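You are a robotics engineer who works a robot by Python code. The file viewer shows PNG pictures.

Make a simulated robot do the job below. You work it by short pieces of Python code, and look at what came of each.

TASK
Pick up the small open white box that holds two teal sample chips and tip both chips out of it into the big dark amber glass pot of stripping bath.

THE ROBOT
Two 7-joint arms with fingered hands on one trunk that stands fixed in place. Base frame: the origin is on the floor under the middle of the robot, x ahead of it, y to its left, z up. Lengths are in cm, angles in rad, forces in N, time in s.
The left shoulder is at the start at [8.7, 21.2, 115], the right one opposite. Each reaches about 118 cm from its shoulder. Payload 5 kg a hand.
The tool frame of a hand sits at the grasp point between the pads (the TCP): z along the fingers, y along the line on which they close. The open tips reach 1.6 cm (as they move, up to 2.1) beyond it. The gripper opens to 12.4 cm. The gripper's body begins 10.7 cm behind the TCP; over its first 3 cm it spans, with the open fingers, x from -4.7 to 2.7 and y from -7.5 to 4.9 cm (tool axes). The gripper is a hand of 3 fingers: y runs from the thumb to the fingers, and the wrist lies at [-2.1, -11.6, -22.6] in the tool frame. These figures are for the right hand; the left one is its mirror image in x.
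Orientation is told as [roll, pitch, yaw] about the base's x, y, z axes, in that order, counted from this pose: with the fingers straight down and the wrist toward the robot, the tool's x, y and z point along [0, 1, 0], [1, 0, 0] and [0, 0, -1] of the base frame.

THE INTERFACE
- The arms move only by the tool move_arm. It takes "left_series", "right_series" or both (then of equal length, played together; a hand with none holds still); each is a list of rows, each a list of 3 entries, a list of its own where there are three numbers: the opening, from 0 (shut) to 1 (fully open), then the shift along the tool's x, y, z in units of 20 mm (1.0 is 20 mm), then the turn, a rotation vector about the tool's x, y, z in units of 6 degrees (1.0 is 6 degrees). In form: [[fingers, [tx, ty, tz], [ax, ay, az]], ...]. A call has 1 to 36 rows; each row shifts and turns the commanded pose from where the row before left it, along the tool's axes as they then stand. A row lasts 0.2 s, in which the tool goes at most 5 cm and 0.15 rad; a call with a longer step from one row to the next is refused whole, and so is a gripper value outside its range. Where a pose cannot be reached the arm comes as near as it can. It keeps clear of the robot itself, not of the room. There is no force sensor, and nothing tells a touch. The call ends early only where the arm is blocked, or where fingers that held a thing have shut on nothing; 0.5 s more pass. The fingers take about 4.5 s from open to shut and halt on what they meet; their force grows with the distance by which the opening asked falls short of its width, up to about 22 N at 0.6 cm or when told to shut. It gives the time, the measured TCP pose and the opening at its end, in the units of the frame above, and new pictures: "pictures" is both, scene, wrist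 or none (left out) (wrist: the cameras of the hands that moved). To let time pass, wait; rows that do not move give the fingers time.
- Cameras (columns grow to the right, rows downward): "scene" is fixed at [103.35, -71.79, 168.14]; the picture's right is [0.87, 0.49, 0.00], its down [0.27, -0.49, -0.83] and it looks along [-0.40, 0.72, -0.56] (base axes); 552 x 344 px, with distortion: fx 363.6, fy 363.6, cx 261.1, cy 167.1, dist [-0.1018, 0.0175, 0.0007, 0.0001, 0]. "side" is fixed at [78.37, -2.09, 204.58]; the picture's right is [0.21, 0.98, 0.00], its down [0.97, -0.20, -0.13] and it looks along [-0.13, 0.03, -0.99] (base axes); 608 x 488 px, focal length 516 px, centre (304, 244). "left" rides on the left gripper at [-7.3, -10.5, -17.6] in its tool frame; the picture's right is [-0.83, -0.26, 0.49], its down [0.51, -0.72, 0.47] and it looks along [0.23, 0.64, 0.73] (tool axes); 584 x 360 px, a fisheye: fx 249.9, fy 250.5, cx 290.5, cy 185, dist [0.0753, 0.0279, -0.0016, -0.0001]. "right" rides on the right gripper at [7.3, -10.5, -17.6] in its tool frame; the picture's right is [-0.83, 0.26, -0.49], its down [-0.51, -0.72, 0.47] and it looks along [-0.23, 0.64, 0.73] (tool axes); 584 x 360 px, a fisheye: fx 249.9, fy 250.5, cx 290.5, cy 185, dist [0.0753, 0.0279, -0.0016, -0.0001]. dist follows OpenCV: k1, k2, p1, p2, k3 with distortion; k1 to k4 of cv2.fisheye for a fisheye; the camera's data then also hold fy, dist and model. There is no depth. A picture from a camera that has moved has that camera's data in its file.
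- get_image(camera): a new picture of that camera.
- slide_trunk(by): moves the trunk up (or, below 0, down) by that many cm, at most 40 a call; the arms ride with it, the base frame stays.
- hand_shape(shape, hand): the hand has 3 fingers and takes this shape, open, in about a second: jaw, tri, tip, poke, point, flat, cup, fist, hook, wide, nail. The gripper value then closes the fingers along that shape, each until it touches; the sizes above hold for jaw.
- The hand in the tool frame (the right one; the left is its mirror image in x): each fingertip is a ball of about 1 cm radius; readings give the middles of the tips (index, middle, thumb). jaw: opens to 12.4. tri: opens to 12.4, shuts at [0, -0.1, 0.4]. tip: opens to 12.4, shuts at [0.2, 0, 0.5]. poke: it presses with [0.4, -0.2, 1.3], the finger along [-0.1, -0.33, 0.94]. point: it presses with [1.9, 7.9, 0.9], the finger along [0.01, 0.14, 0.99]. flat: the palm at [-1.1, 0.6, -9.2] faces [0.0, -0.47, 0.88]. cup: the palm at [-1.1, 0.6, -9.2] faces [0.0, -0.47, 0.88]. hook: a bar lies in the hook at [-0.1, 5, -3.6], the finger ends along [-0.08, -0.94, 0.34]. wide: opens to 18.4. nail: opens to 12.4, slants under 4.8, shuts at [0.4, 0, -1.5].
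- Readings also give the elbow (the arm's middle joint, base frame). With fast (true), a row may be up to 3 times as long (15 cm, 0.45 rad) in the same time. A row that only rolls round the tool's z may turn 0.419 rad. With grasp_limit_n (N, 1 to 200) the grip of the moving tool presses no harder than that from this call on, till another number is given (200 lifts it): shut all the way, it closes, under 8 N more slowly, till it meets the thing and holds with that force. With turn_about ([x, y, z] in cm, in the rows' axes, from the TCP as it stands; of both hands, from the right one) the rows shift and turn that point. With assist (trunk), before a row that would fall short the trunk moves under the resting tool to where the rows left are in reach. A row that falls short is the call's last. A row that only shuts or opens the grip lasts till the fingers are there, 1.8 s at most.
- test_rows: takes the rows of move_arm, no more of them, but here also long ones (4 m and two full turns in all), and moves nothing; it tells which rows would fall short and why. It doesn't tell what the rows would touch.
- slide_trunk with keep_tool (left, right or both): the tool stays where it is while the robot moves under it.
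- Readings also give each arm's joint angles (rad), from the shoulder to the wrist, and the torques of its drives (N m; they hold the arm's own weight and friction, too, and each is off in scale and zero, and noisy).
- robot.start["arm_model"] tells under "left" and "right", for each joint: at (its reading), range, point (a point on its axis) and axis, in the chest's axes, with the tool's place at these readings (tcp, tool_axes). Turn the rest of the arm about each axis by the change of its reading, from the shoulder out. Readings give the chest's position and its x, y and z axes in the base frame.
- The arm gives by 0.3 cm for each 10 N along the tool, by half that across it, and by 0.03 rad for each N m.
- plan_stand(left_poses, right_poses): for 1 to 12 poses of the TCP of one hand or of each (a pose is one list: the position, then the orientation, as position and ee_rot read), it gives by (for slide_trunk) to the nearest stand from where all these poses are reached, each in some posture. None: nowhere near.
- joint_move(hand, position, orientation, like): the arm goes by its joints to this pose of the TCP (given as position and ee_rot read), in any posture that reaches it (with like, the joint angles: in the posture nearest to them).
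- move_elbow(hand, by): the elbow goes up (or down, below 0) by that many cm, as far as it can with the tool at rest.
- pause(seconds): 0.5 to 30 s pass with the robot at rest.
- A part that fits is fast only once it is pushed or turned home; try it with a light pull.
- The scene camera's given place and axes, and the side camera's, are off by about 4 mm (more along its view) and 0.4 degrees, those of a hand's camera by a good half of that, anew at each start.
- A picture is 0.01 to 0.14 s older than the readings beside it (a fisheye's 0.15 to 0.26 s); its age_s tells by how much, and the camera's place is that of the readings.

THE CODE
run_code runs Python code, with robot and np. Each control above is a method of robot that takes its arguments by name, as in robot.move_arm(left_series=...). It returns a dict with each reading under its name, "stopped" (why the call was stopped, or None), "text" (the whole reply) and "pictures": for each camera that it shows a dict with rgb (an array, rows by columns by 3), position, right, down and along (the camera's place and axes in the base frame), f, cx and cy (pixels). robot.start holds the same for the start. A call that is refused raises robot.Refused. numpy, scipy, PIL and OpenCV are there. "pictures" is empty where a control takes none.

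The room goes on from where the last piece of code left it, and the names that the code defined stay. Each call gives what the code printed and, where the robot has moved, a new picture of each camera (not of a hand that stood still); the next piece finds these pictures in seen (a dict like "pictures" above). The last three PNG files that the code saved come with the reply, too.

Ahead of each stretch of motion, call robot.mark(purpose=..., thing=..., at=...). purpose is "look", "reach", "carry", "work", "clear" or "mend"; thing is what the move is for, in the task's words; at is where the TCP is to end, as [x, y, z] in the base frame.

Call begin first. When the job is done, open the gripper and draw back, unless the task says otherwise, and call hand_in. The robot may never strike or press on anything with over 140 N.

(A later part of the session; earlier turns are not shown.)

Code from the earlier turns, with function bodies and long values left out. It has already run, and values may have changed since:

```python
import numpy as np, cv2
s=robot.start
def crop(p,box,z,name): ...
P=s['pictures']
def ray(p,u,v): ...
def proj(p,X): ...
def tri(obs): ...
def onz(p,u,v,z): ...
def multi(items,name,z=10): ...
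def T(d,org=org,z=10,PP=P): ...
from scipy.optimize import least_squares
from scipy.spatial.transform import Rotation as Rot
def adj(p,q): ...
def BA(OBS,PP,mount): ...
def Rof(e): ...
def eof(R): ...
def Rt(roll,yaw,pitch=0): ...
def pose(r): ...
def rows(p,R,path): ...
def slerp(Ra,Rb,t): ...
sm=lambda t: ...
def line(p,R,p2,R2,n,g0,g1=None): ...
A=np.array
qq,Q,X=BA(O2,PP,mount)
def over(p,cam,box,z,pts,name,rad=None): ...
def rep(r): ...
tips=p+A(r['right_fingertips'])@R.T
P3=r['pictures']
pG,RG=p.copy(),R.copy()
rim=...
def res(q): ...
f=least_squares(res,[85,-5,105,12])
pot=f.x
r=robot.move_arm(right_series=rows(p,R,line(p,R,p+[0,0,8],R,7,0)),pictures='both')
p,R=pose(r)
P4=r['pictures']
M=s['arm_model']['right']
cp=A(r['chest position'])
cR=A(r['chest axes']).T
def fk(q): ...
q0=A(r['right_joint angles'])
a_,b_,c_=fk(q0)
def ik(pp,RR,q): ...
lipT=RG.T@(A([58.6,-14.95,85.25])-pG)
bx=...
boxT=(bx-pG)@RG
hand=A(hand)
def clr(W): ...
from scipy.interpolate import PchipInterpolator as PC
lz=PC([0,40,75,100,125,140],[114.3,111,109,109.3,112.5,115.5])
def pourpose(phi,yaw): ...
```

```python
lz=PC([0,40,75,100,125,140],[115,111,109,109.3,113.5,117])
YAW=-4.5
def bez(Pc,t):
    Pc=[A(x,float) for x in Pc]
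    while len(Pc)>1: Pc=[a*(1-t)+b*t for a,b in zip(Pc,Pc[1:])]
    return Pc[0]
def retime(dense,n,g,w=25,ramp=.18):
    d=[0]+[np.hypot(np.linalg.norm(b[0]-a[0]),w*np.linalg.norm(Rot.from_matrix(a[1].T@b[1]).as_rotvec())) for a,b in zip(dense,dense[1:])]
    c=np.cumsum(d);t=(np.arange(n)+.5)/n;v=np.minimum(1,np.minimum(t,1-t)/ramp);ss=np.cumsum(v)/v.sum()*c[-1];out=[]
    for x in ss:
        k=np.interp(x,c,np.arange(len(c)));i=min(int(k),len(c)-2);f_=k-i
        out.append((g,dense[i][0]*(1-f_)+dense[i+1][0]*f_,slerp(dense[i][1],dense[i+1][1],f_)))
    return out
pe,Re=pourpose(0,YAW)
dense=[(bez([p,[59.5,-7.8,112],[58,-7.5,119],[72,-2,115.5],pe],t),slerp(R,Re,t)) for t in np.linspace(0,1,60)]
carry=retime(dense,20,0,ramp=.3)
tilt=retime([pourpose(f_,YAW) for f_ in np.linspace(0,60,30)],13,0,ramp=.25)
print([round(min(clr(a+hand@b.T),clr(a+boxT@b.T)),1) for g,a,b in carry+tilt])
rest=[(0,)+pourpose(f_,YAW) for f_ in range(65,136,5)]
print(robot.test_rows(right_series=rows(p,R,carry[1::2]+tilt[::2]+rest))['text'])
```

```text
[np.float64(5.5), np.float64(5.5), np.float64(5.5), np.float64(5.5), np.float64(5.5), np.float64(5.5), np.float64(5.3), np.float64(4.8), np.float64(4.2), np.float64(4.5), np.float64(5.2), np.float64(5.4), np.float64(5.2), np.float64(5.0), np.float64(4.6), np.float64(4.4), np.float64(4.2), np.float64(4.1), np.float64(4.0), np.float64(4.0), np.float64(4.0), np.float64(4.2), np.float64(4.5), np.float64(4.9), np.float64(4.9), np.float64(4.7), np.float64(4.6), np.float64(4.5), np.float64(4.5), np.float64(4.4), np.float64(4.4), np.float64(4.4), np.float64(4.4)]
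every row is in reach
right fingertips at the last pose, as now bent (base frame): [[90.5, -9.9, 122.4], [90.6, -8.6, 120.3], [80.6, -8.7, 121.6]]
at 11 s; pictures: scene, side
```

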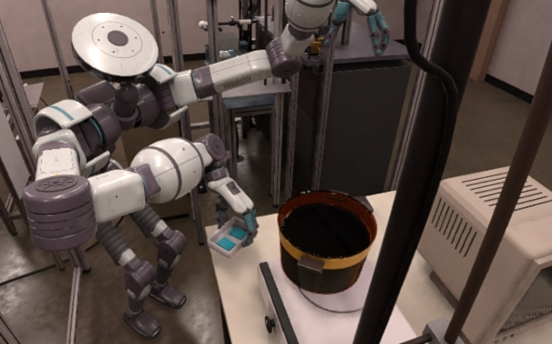

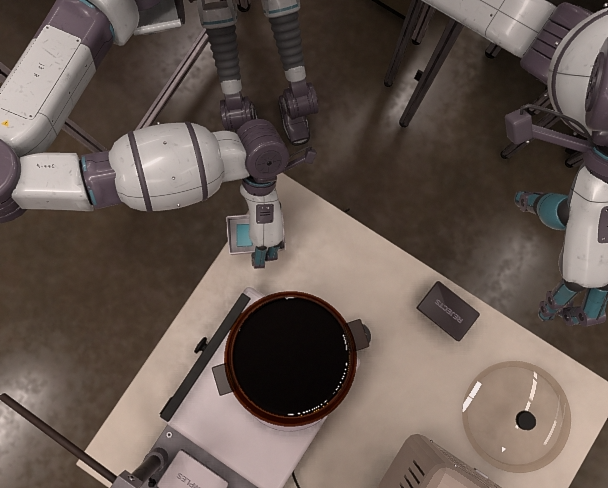

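```python
robot.mark(purpose='carry',thing='small open white box with two teal sample chips',at=pe.tolist())
r=robot.move_arm(right_series=rows(p,R,carry));rep(r);p,R=pose(r)
assert r['stopped'] is None and np.linalg.norm(p-pe)<1 and r['right_opening']>7.5
robot.mark(purpose='work',thing='tip both chips into the amber glass pot',at=pourpose(120,YAW)[0].tolist())
r=robot.move_arm(right_series=rows(p,R,tilt),pictures='both');rep(r);p,R=pose(r)
crop(r['pictures']['scene'],(240,110,400,300),5,'a.png')
```

```text
{'stopped': None, 'clock': 15.0, 'right_position': [86.83, 2.57, 114.41], 'right_ee_rot': [-0.221, 0.003, -0.084], 'right_opening': 7.87, 'right_shape': 'jaw', 'right_fingertips': [[0.81, 4.92, 0.56], [-1.68, 4.89, 0.6], [0.07, -5.15, 0.38]], 'right_joint angles': [2.546, 0.283, -1.7, 1.386, -1.861, 1.545, -2.054], 'right_joint torques': [45.56, 3.04, 17.29, -5.17, -1.37, -0.3, 0.41], 'right_elbow': [52.13, -31.12, 132.82], "right joints allow a turn about the tool's z of": [1.571, -0.698]}
{'stopped': None, 'clock': 18.0, 'right_position': [86.05, -0.78, 115.32], 'right_ee_rot': [0.834, -0.003, -0.079], 'right_opening': 7.87, 'right_shape': 'jaw', 'right_fingertips': [[0.81, 4.92, 0.56], [-1.68, 4.89, 0.6], [0.07, -5.15, 0.38]], 'right_joint angles': [2.229, 0.754, -1.393, 1.709, -1.791, 0.829, -1.709], 'right_joint torques': [41.23, 0.61, 19.99, -0.68, -0.55, -1.64, 0.21], 'right_elbow': [45.87, -51.35, 118.63], "right joints allow a turn about the tool's z of": [6.109, -0.698]}
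at 18 s; pictures: scene, right, side, a.png
```

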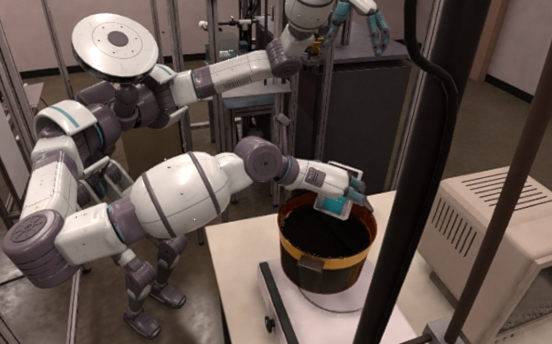

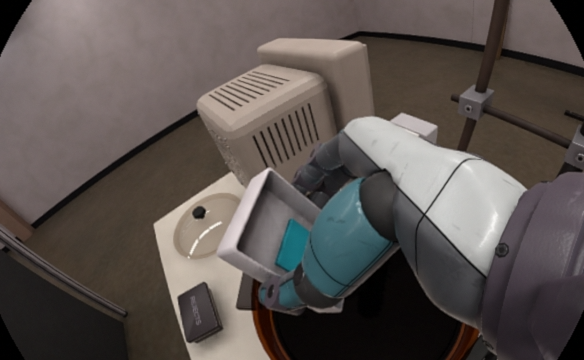

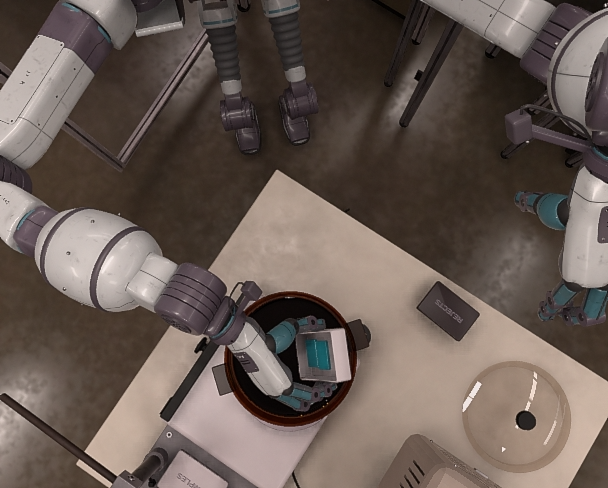

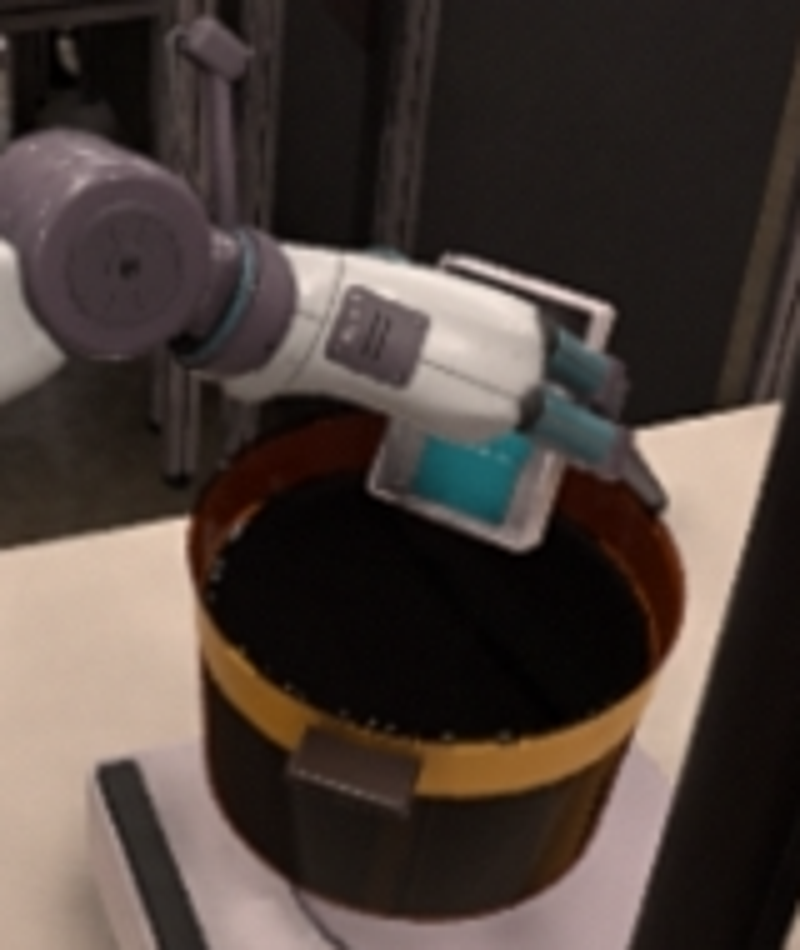

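```python
t2=retime([pourpose(f_,YAW) for f_ in np.linspace(60,115,30)],17,0,ramp=.2)
print([round(float(min(clr(a+hand@b.T),clr(a+boxT@b.T))),1) for g,a,b in t2])
r=robot.move_arm(right_series=rows(p,R,t2),pictures='both');rep(r);p,R=pose(r)
crop(r['pictures']['scene'],(220,130,400,320),5,'a.png')
```

```text
[4.4, 4.4, 4.4, 4.5, 4.6, 4.8, 4.9, 5.1, 5.3, 5.0, 4.2, 3.6, 3.0, 2.7, 2.5, 2.4, 2.4]
{'stopped': None, 'clock': 21.8, 'right_position': [85.92, -7.17, 118.49], 'right_ee_rot': [1.79, 0.0, -0.072], 'right_opening': 7.88, 'right_shape': 'jaw', 'right_fingertips': [[0.81, 4.92, 0.56], [-1.68, 4.89, 0.6], [0.05, -5.08, 0.44]], 'right_joint angles': [1.621, 0.833, -0.92, 1.751, -1.265, 0.14, -2.032], 'right_joint torques': [37.08, 10.33, 19.86, 5.82, 0.03, -1.47, 0.07], 'right_elbow': [39.9, -54.85, 100.08], "right joints allow a turn about the tool's z of": [6.283, -0.524]}
at 22 s; pictures: scene, right, side, a.png
```

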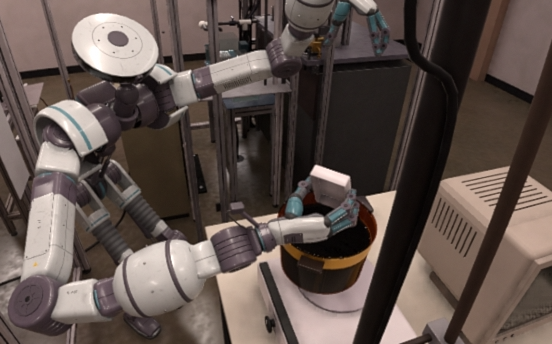

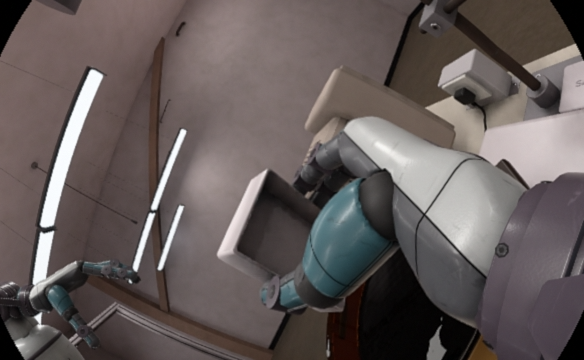

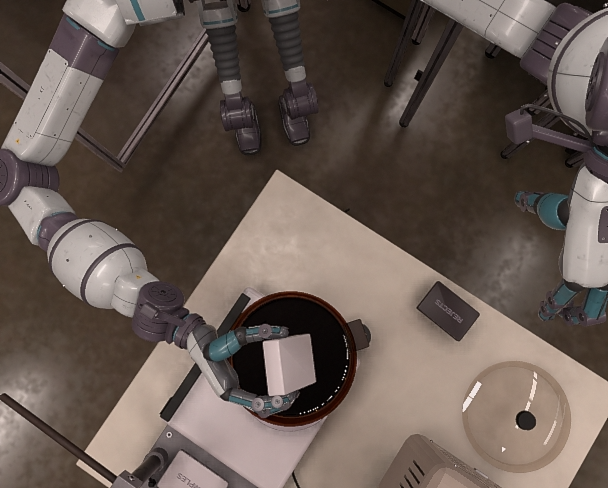

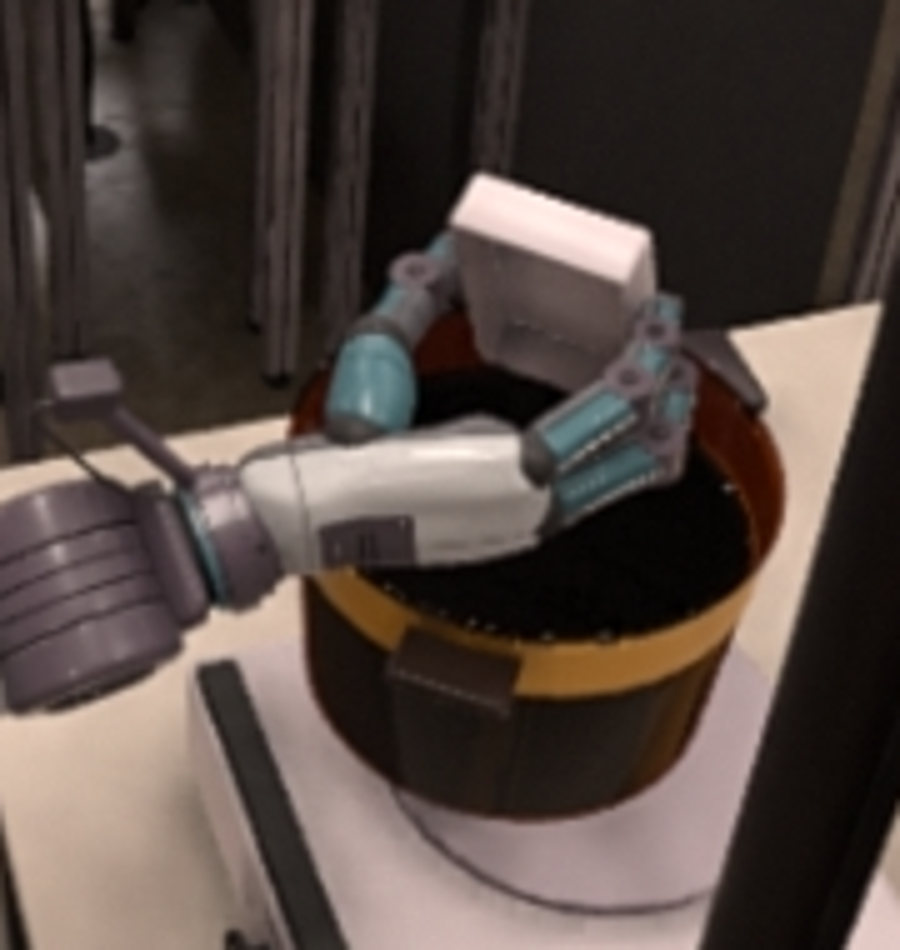

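```python
L=robot.get_image(camera='left')['pictures']['left']
multi([(P['left'],(400,60,584,340)),(L,(400,60,584,340))],'a.png',4)
def gam(p,g=.45):
    d=dict(p);d['rgb']=(255*(p['rgb']/255.)**g).astype(np.uint8);return d
multi([(gam(P['side']),(200,275,380,445)),(gam(seen['side']),(200,275,380,445))],'b.png',4)
```

```text
at 23 s; pictures: a.png, b.png
```

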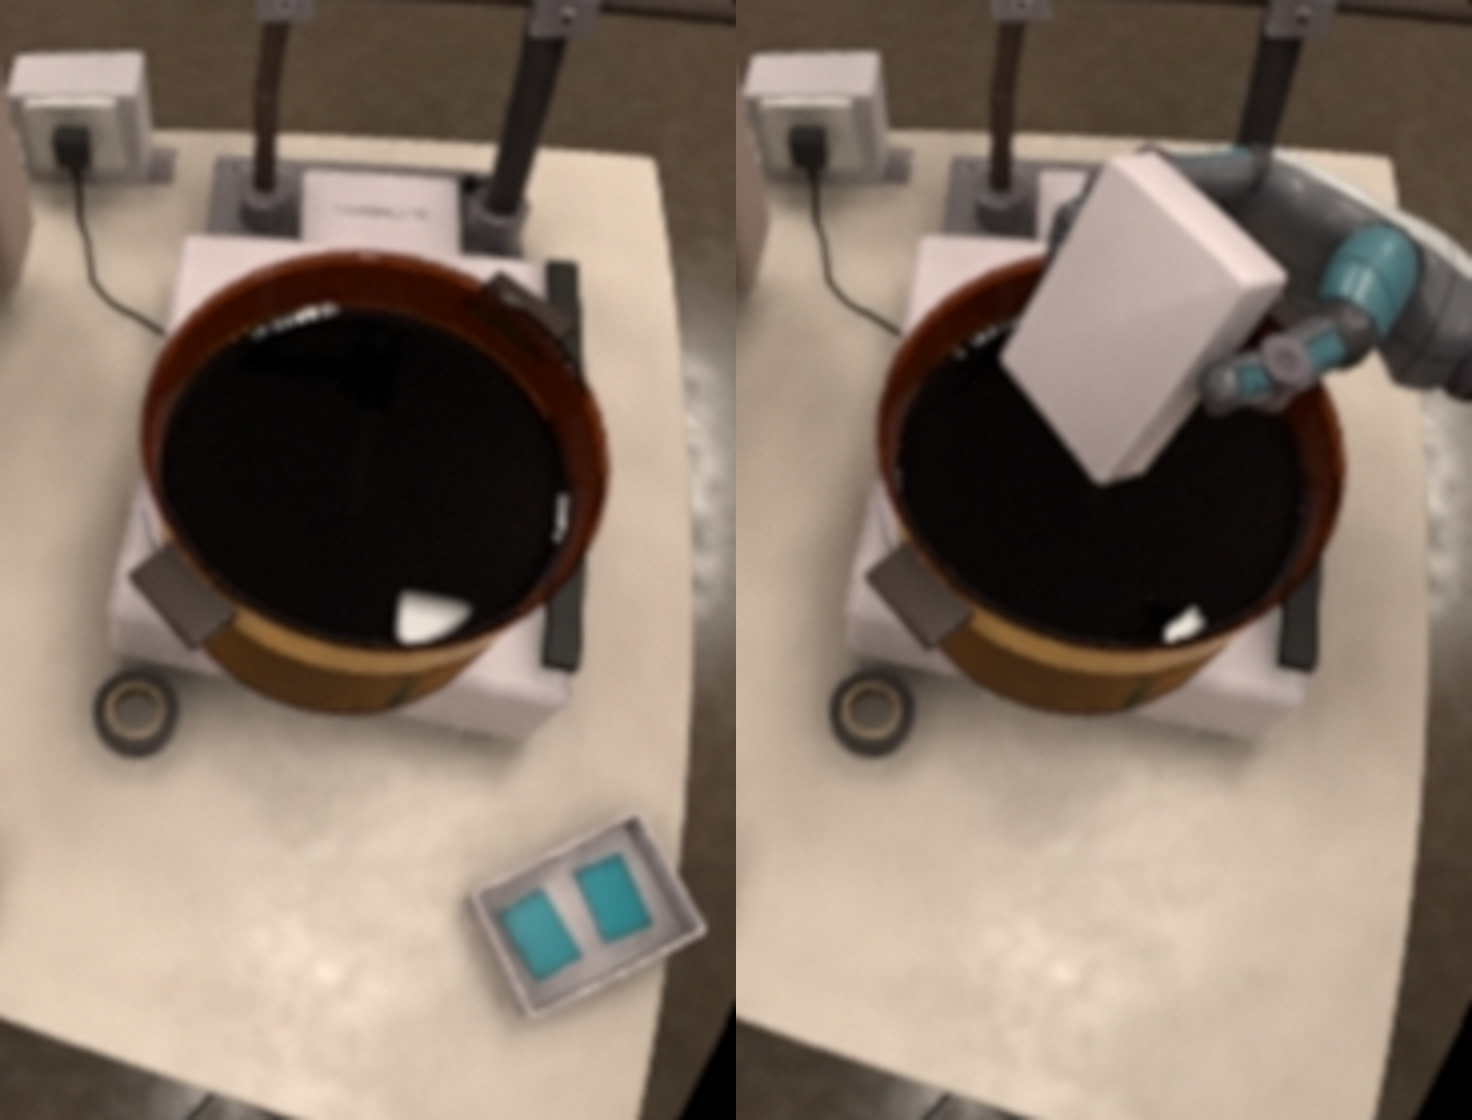

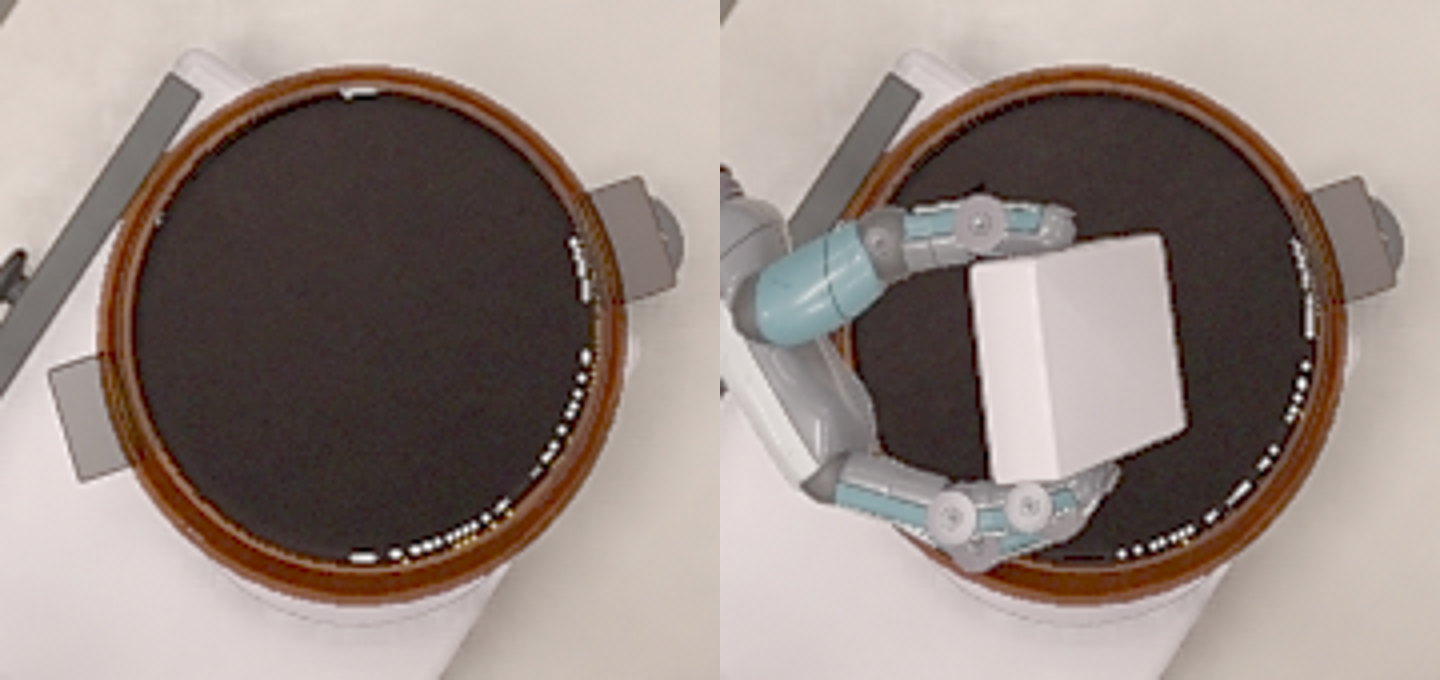

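```python
pd=pG+[.3,2.0,0];pa=pd+[0,0,2.5]
dense=[]
for t in np.linspace(0,1,100):
    dense.append((bez([p,[84,-5,119],[72,-4,118],[57,-5.7,121],[59.5,-5.75,112],[pa[0],pa[1],100],pa],t),slerp(R,RG,np.sin(min(t/.5,1)*np.pi/2))))
back=retime(dense,33,0,ramp=.17)
cl=[round(float(min(clr(a+hand@b.T),clr(a+boxT@b.T))),1) for g,a,b in back];print(cl)
rw=rows(p,R,back);print(max(np.linalg.norm(x[1])*2 for x in rw),max(np.linalg.norm(x[2])*6 for x in rw))
tt=robot.test_rows(right_series=rw)['text'];print(tt)
if 'every row is in reach' in tt and min(cl)>2.1 and min(cl[5:])>3:
    robot.mark(purpose='carry',thing='emptied small open white box',at=pd.tolist())
    r=robot.move_arm(right_series=rw,pictures='both');rep(r);p,R=pose(r)
    multi([(P3['right'],(200,150,360,340)),(r['pictures']['right'],(200,150,360,340))],'a.png',4)
```

```text
[2.8, 3.3, 4.0, 4.9, 6.1, 7.1, 6.7, 6.1, 5.4, 4.7, 4.1, 3.9, 4.3, 4.7, 5.2, 5.7, 6.2, 6.7, 7.4, 6.4, 4.9, 4.1, 4.6, 5.1, 5.4, 5.4, 5.4, 5.4, 5.3, 5.3, 5.3, 5.3, 5.3]
3.161049266512157 7.083410605629473
every row is in reach
right fingertips at the last pose, as now bent (base frame): [[65.0, -5.5, 86.2], [64.7, -7.9, 86.7], [54.9, -5.0, 86.5]]
{'stopped': None, 'clock': 29.9, 'right_position': [60.09, -5.55, 86.79], 'right_ee_rot': [-0.214, -0.001, -0.13], 'right_opening': 7.75, 'right_shape': 'jaw', 'right_fingertips': [[0.83, 4.93, 0.47], [-1.6, 5.03, 0.47], [0.02, -5.03, 0.25]], 'right_joint angles': [2.384, 0.546, -1.962, 2.278, -2.157, 1.614, -1.302], 'right_joint torques': [35.05, 0.94, 16.21, -0.42, -1.31, 0.86, 0.46], 'right_elbow': [50.28, -43.05, 123.81], "right joints allow a turn about the tool's z of": [4.887, -1.222]}
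at 30 s; pictures: scene, right, side, a.png
```

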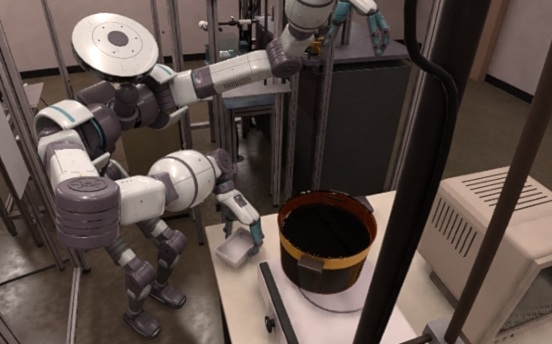

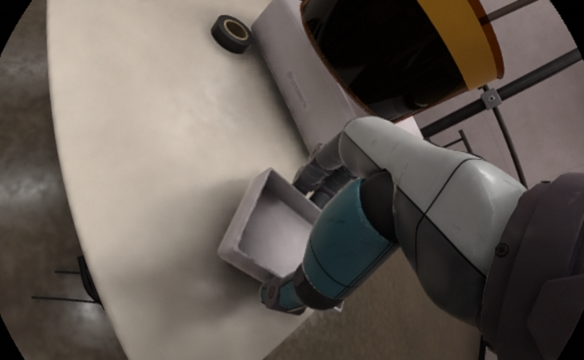

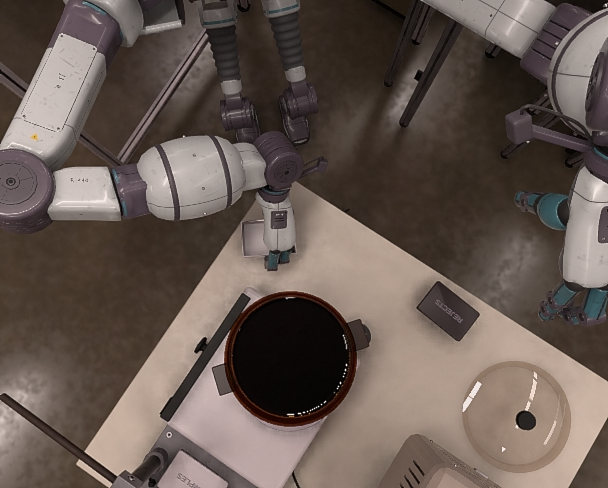

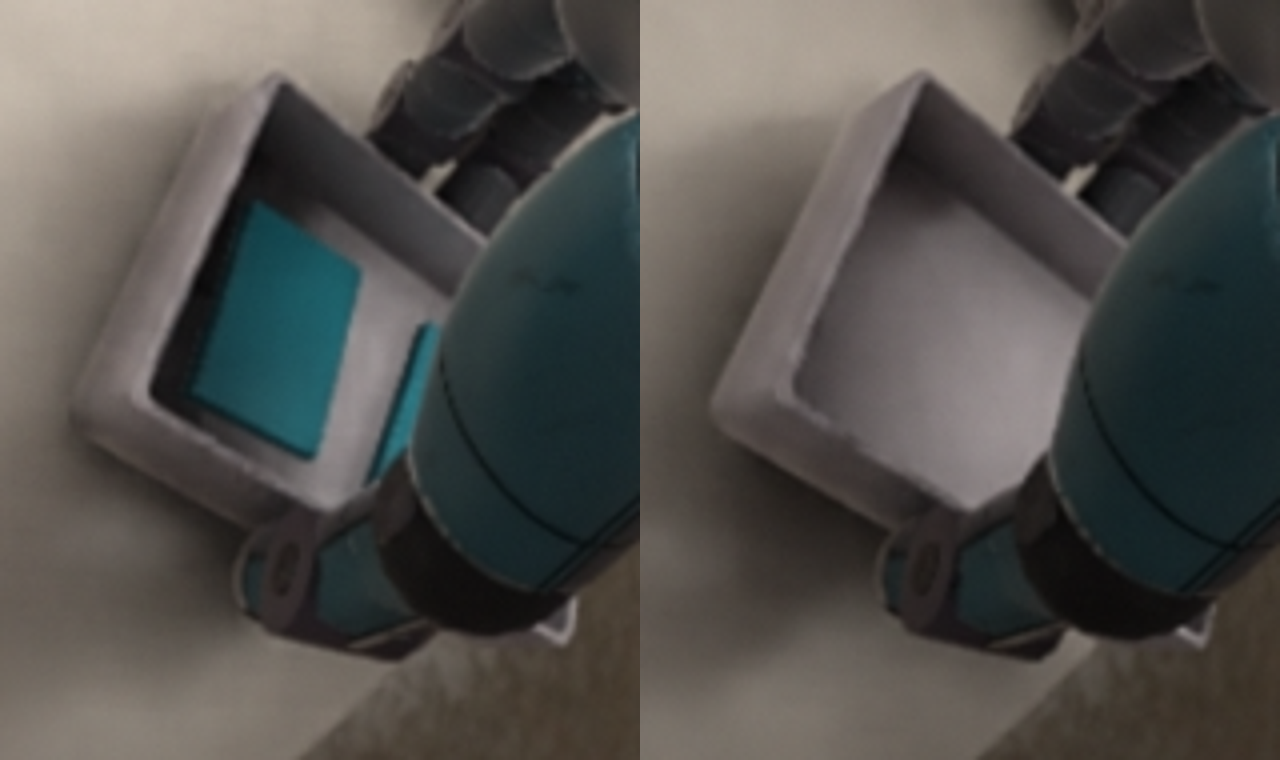

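```python
r=robot.move_arm(right_series=rows(p,R,line(p,R,A([p[0],p[1],84.58]),R,5,0)));rep(r);p,R=pose(r)
assert r['stopped'] is None
pf=A([58.5,-13,112.])
robot.mark(purpose='clear',thing='emptied small open white box',at=pf.tolist())
r=robot.move_arm(right_series=[[.88,[0,0,0],[0,0,0]]]);rep(r);p,R=pose(r)
assert r['right_opening']>10
Rf=Rt(0,-4)
up=retime([(bez([p,p+[0,0,12],p+[0,0,18],pf],t),slerp(R,Rf,t*t)) for t in np.linspace(0,1,40)],13,1.0,ramp=.3)
r=robot.move_arm(right_series=rows(p,R,up),pictures='both');rep(r)
L=robot.get_image(camera='left')['pictures']['left'];Sd=robot.get_image(camera='side')['pictures']['side']
multi([(P['left'],(400,60,584,340)),(L,(400,60,584,340))],'a.png',3)
multi([(P['side'],(130,160,400,488)),(Sd,(130,160,400,488))],'b.png',3)
multi([(P['scene'],(190,170,420,344)),(r['pictures']['scene'],(190,170,420,344))],'c.png',3)
```

```text
{'stopped': None, 'clock': 31.1, 'right_position': [59.99, -5.68, 84.65], 'right_ee_rot': [-0.214, -0.002, -0.13], 'right_opening': 7.75, 'right_shape': 'jaw', 'right_fingertips': [[0.83, 4.93, 0.47], [-1.6, 5.03, 0.47], [0.02, -5.03, 0.25]], 'right_joint angles': [2.351, 0.541, -1.986, 2.274, -2.203, 1.607, -1.283], 'right_joint torques': [35.26, 0.42, 15.84, -0.11, -1.26, 0.82, 0.37], 'right_elbow': [50.65, -43.11, 122.74], "right joints allow a turn about the tool's z of": [4.712, -1.222]}
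{'stopped': None, 'clock': 32.7, 'right_position': [59.98, -5.69, 84.7], 'right_ee_rot': [-0.214, -0.002, -0.13], 'right_opening': 10.84, 'right_shape': 'jaw', 'right_fingertips': [[0.81, 6.43, 0.53], [-1.47, 6.38, 0.54], [0.06, -6.56, 0.29]], 'right_joint angles': [2.351, 0.541, -1.986, 2.274, -2.203, 1.607, -1.283], 'right_joint torques': [33.93, 0.52, 15.2, -0.53, -1.17, 0.7, 0.36], 'right_elbow': [50.65, -43.11, 122.74], "right joints allow a turn about the tool's z of": [4.712, -1.222]}
{'stopped': None, 'clock': 35.8, 'right_position': [58.63, -12.99, 111.78], 'right_ee_rot': [0.001, 0.003, -0.072], 'right_opening': 11.74, 'right_shape': 'jaw', 'right_fingertips': [[0.76, 6.88, 0.47], [-1.58, 7.18, 0.55], [-0.03, -7.23, 0.21]], 'right_joint angles': [2.63, 0.922, -1.587, 2.321, -1.742, 1.574, -1.681], 'right_joint torques': [27.36, -6.41, 15.69, -6.66, -1.21, -0.14, 0.35], 'right_elbow': [36.69, -57.17, 129.57], "right joints allow a turn about the tool's z of": [5.061, -1.047]}
at 36 s; pictures: scene, right, side, a.png, b.png, c.png
```

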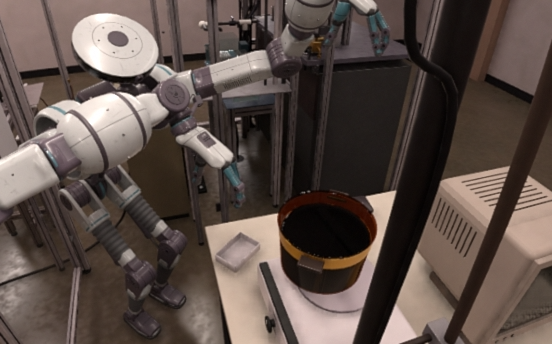

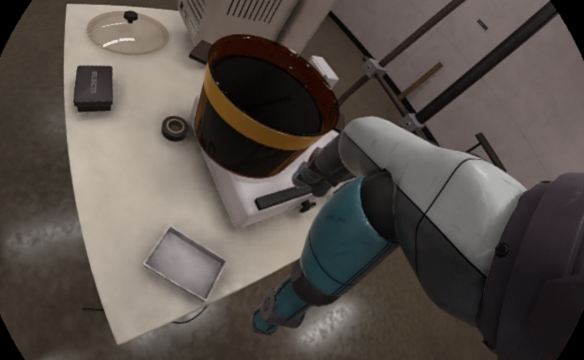

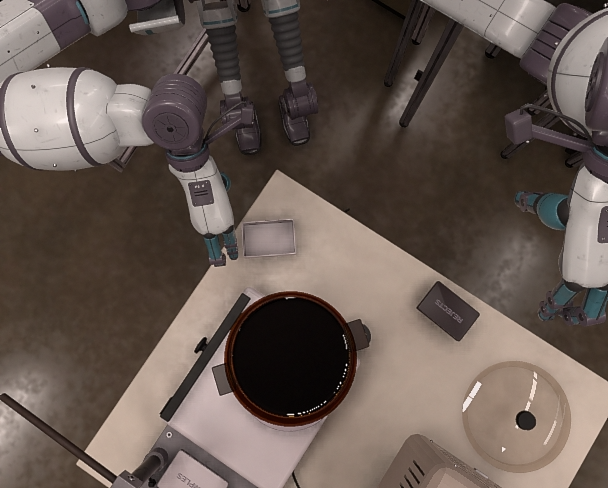

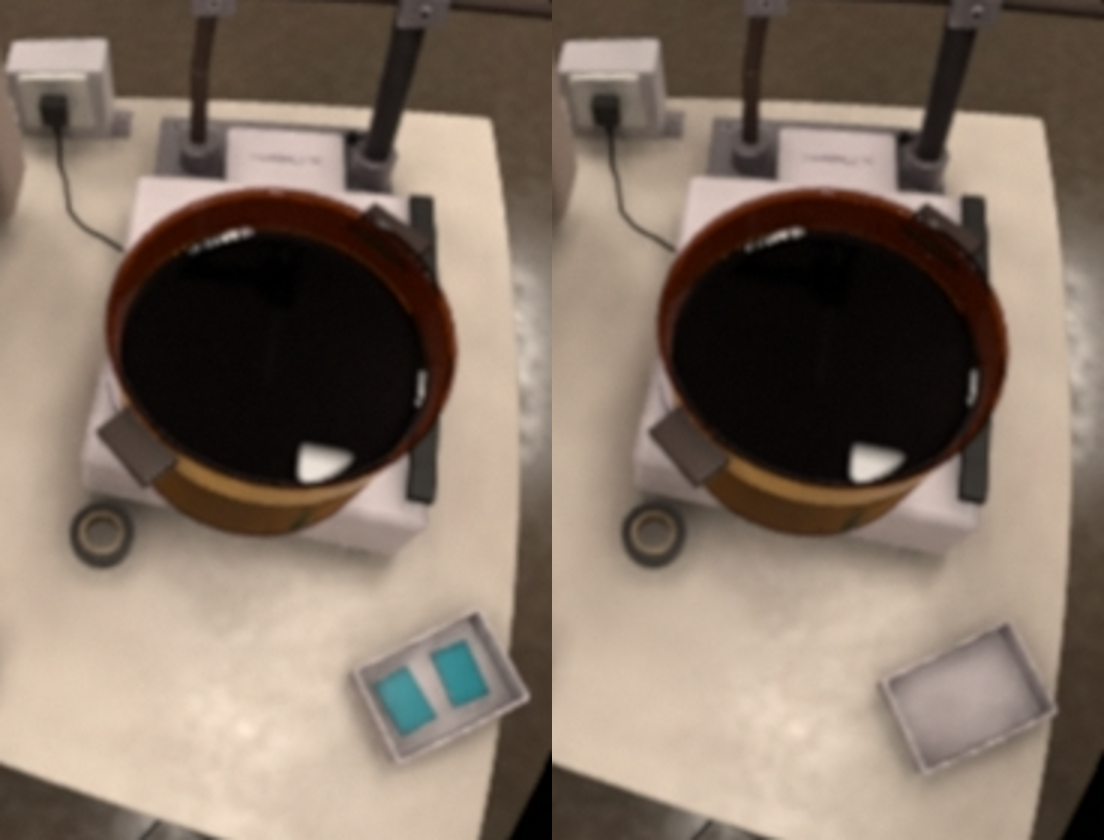

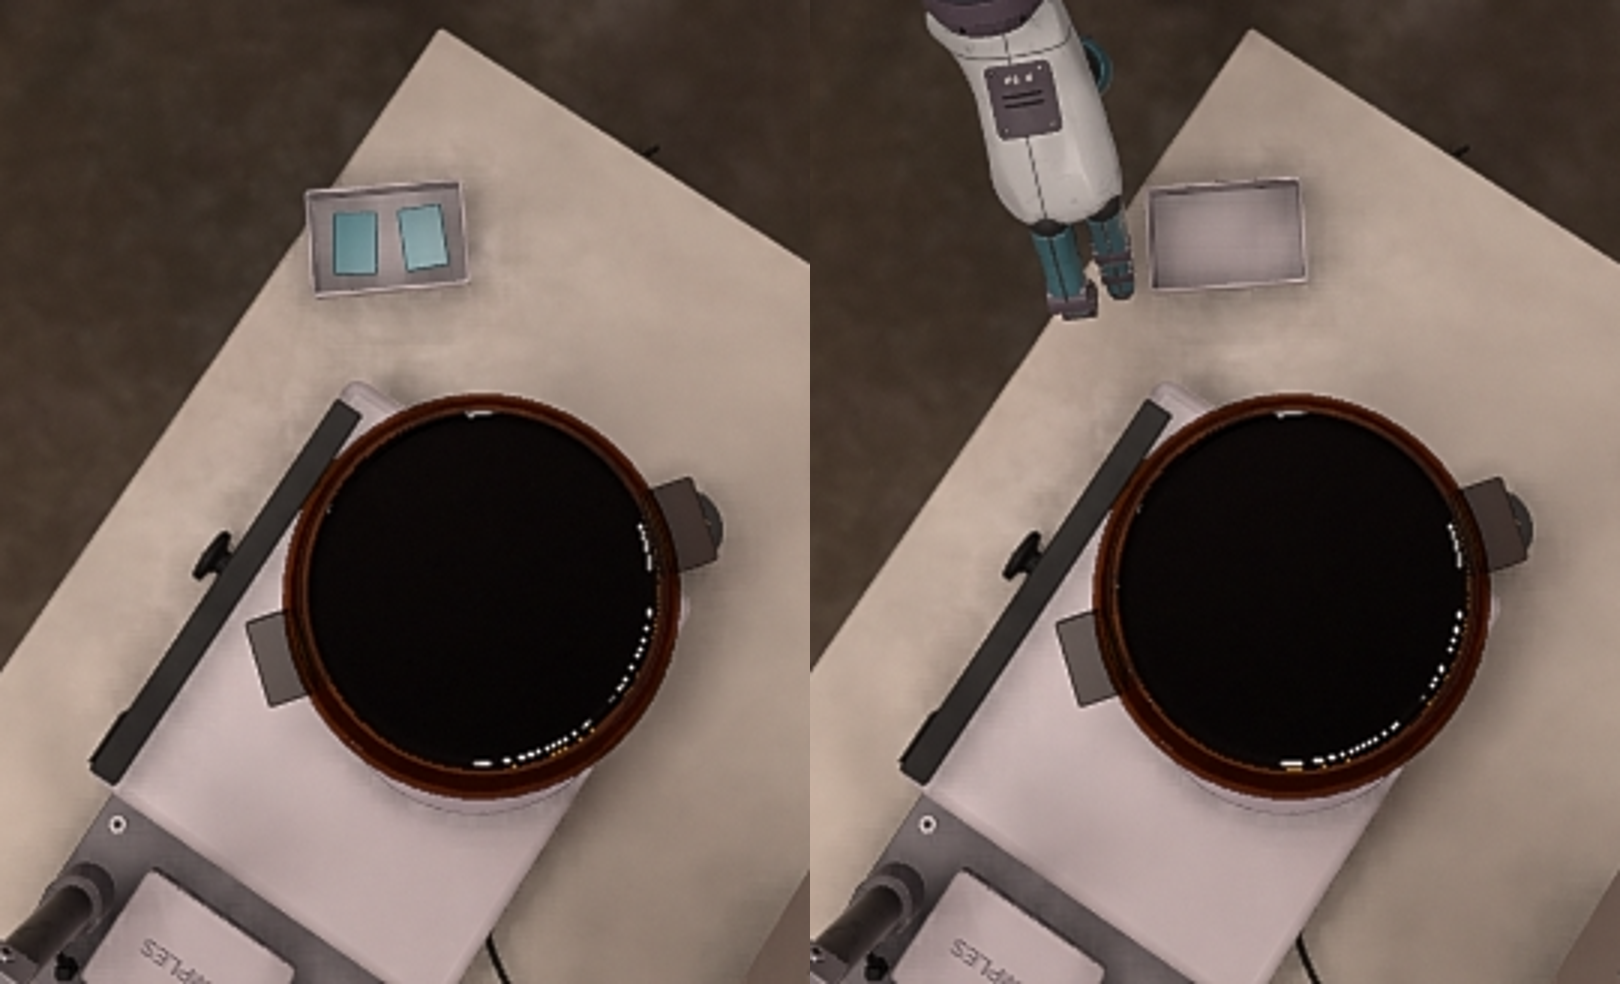

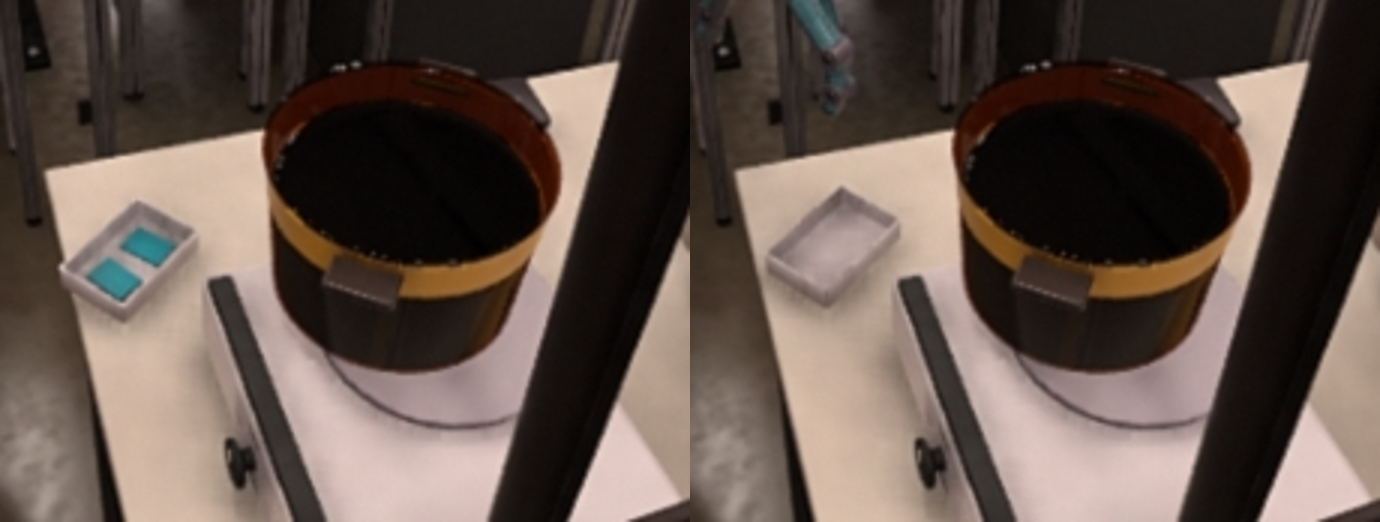

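Request:
hand_in()

```text
Handed in.
```

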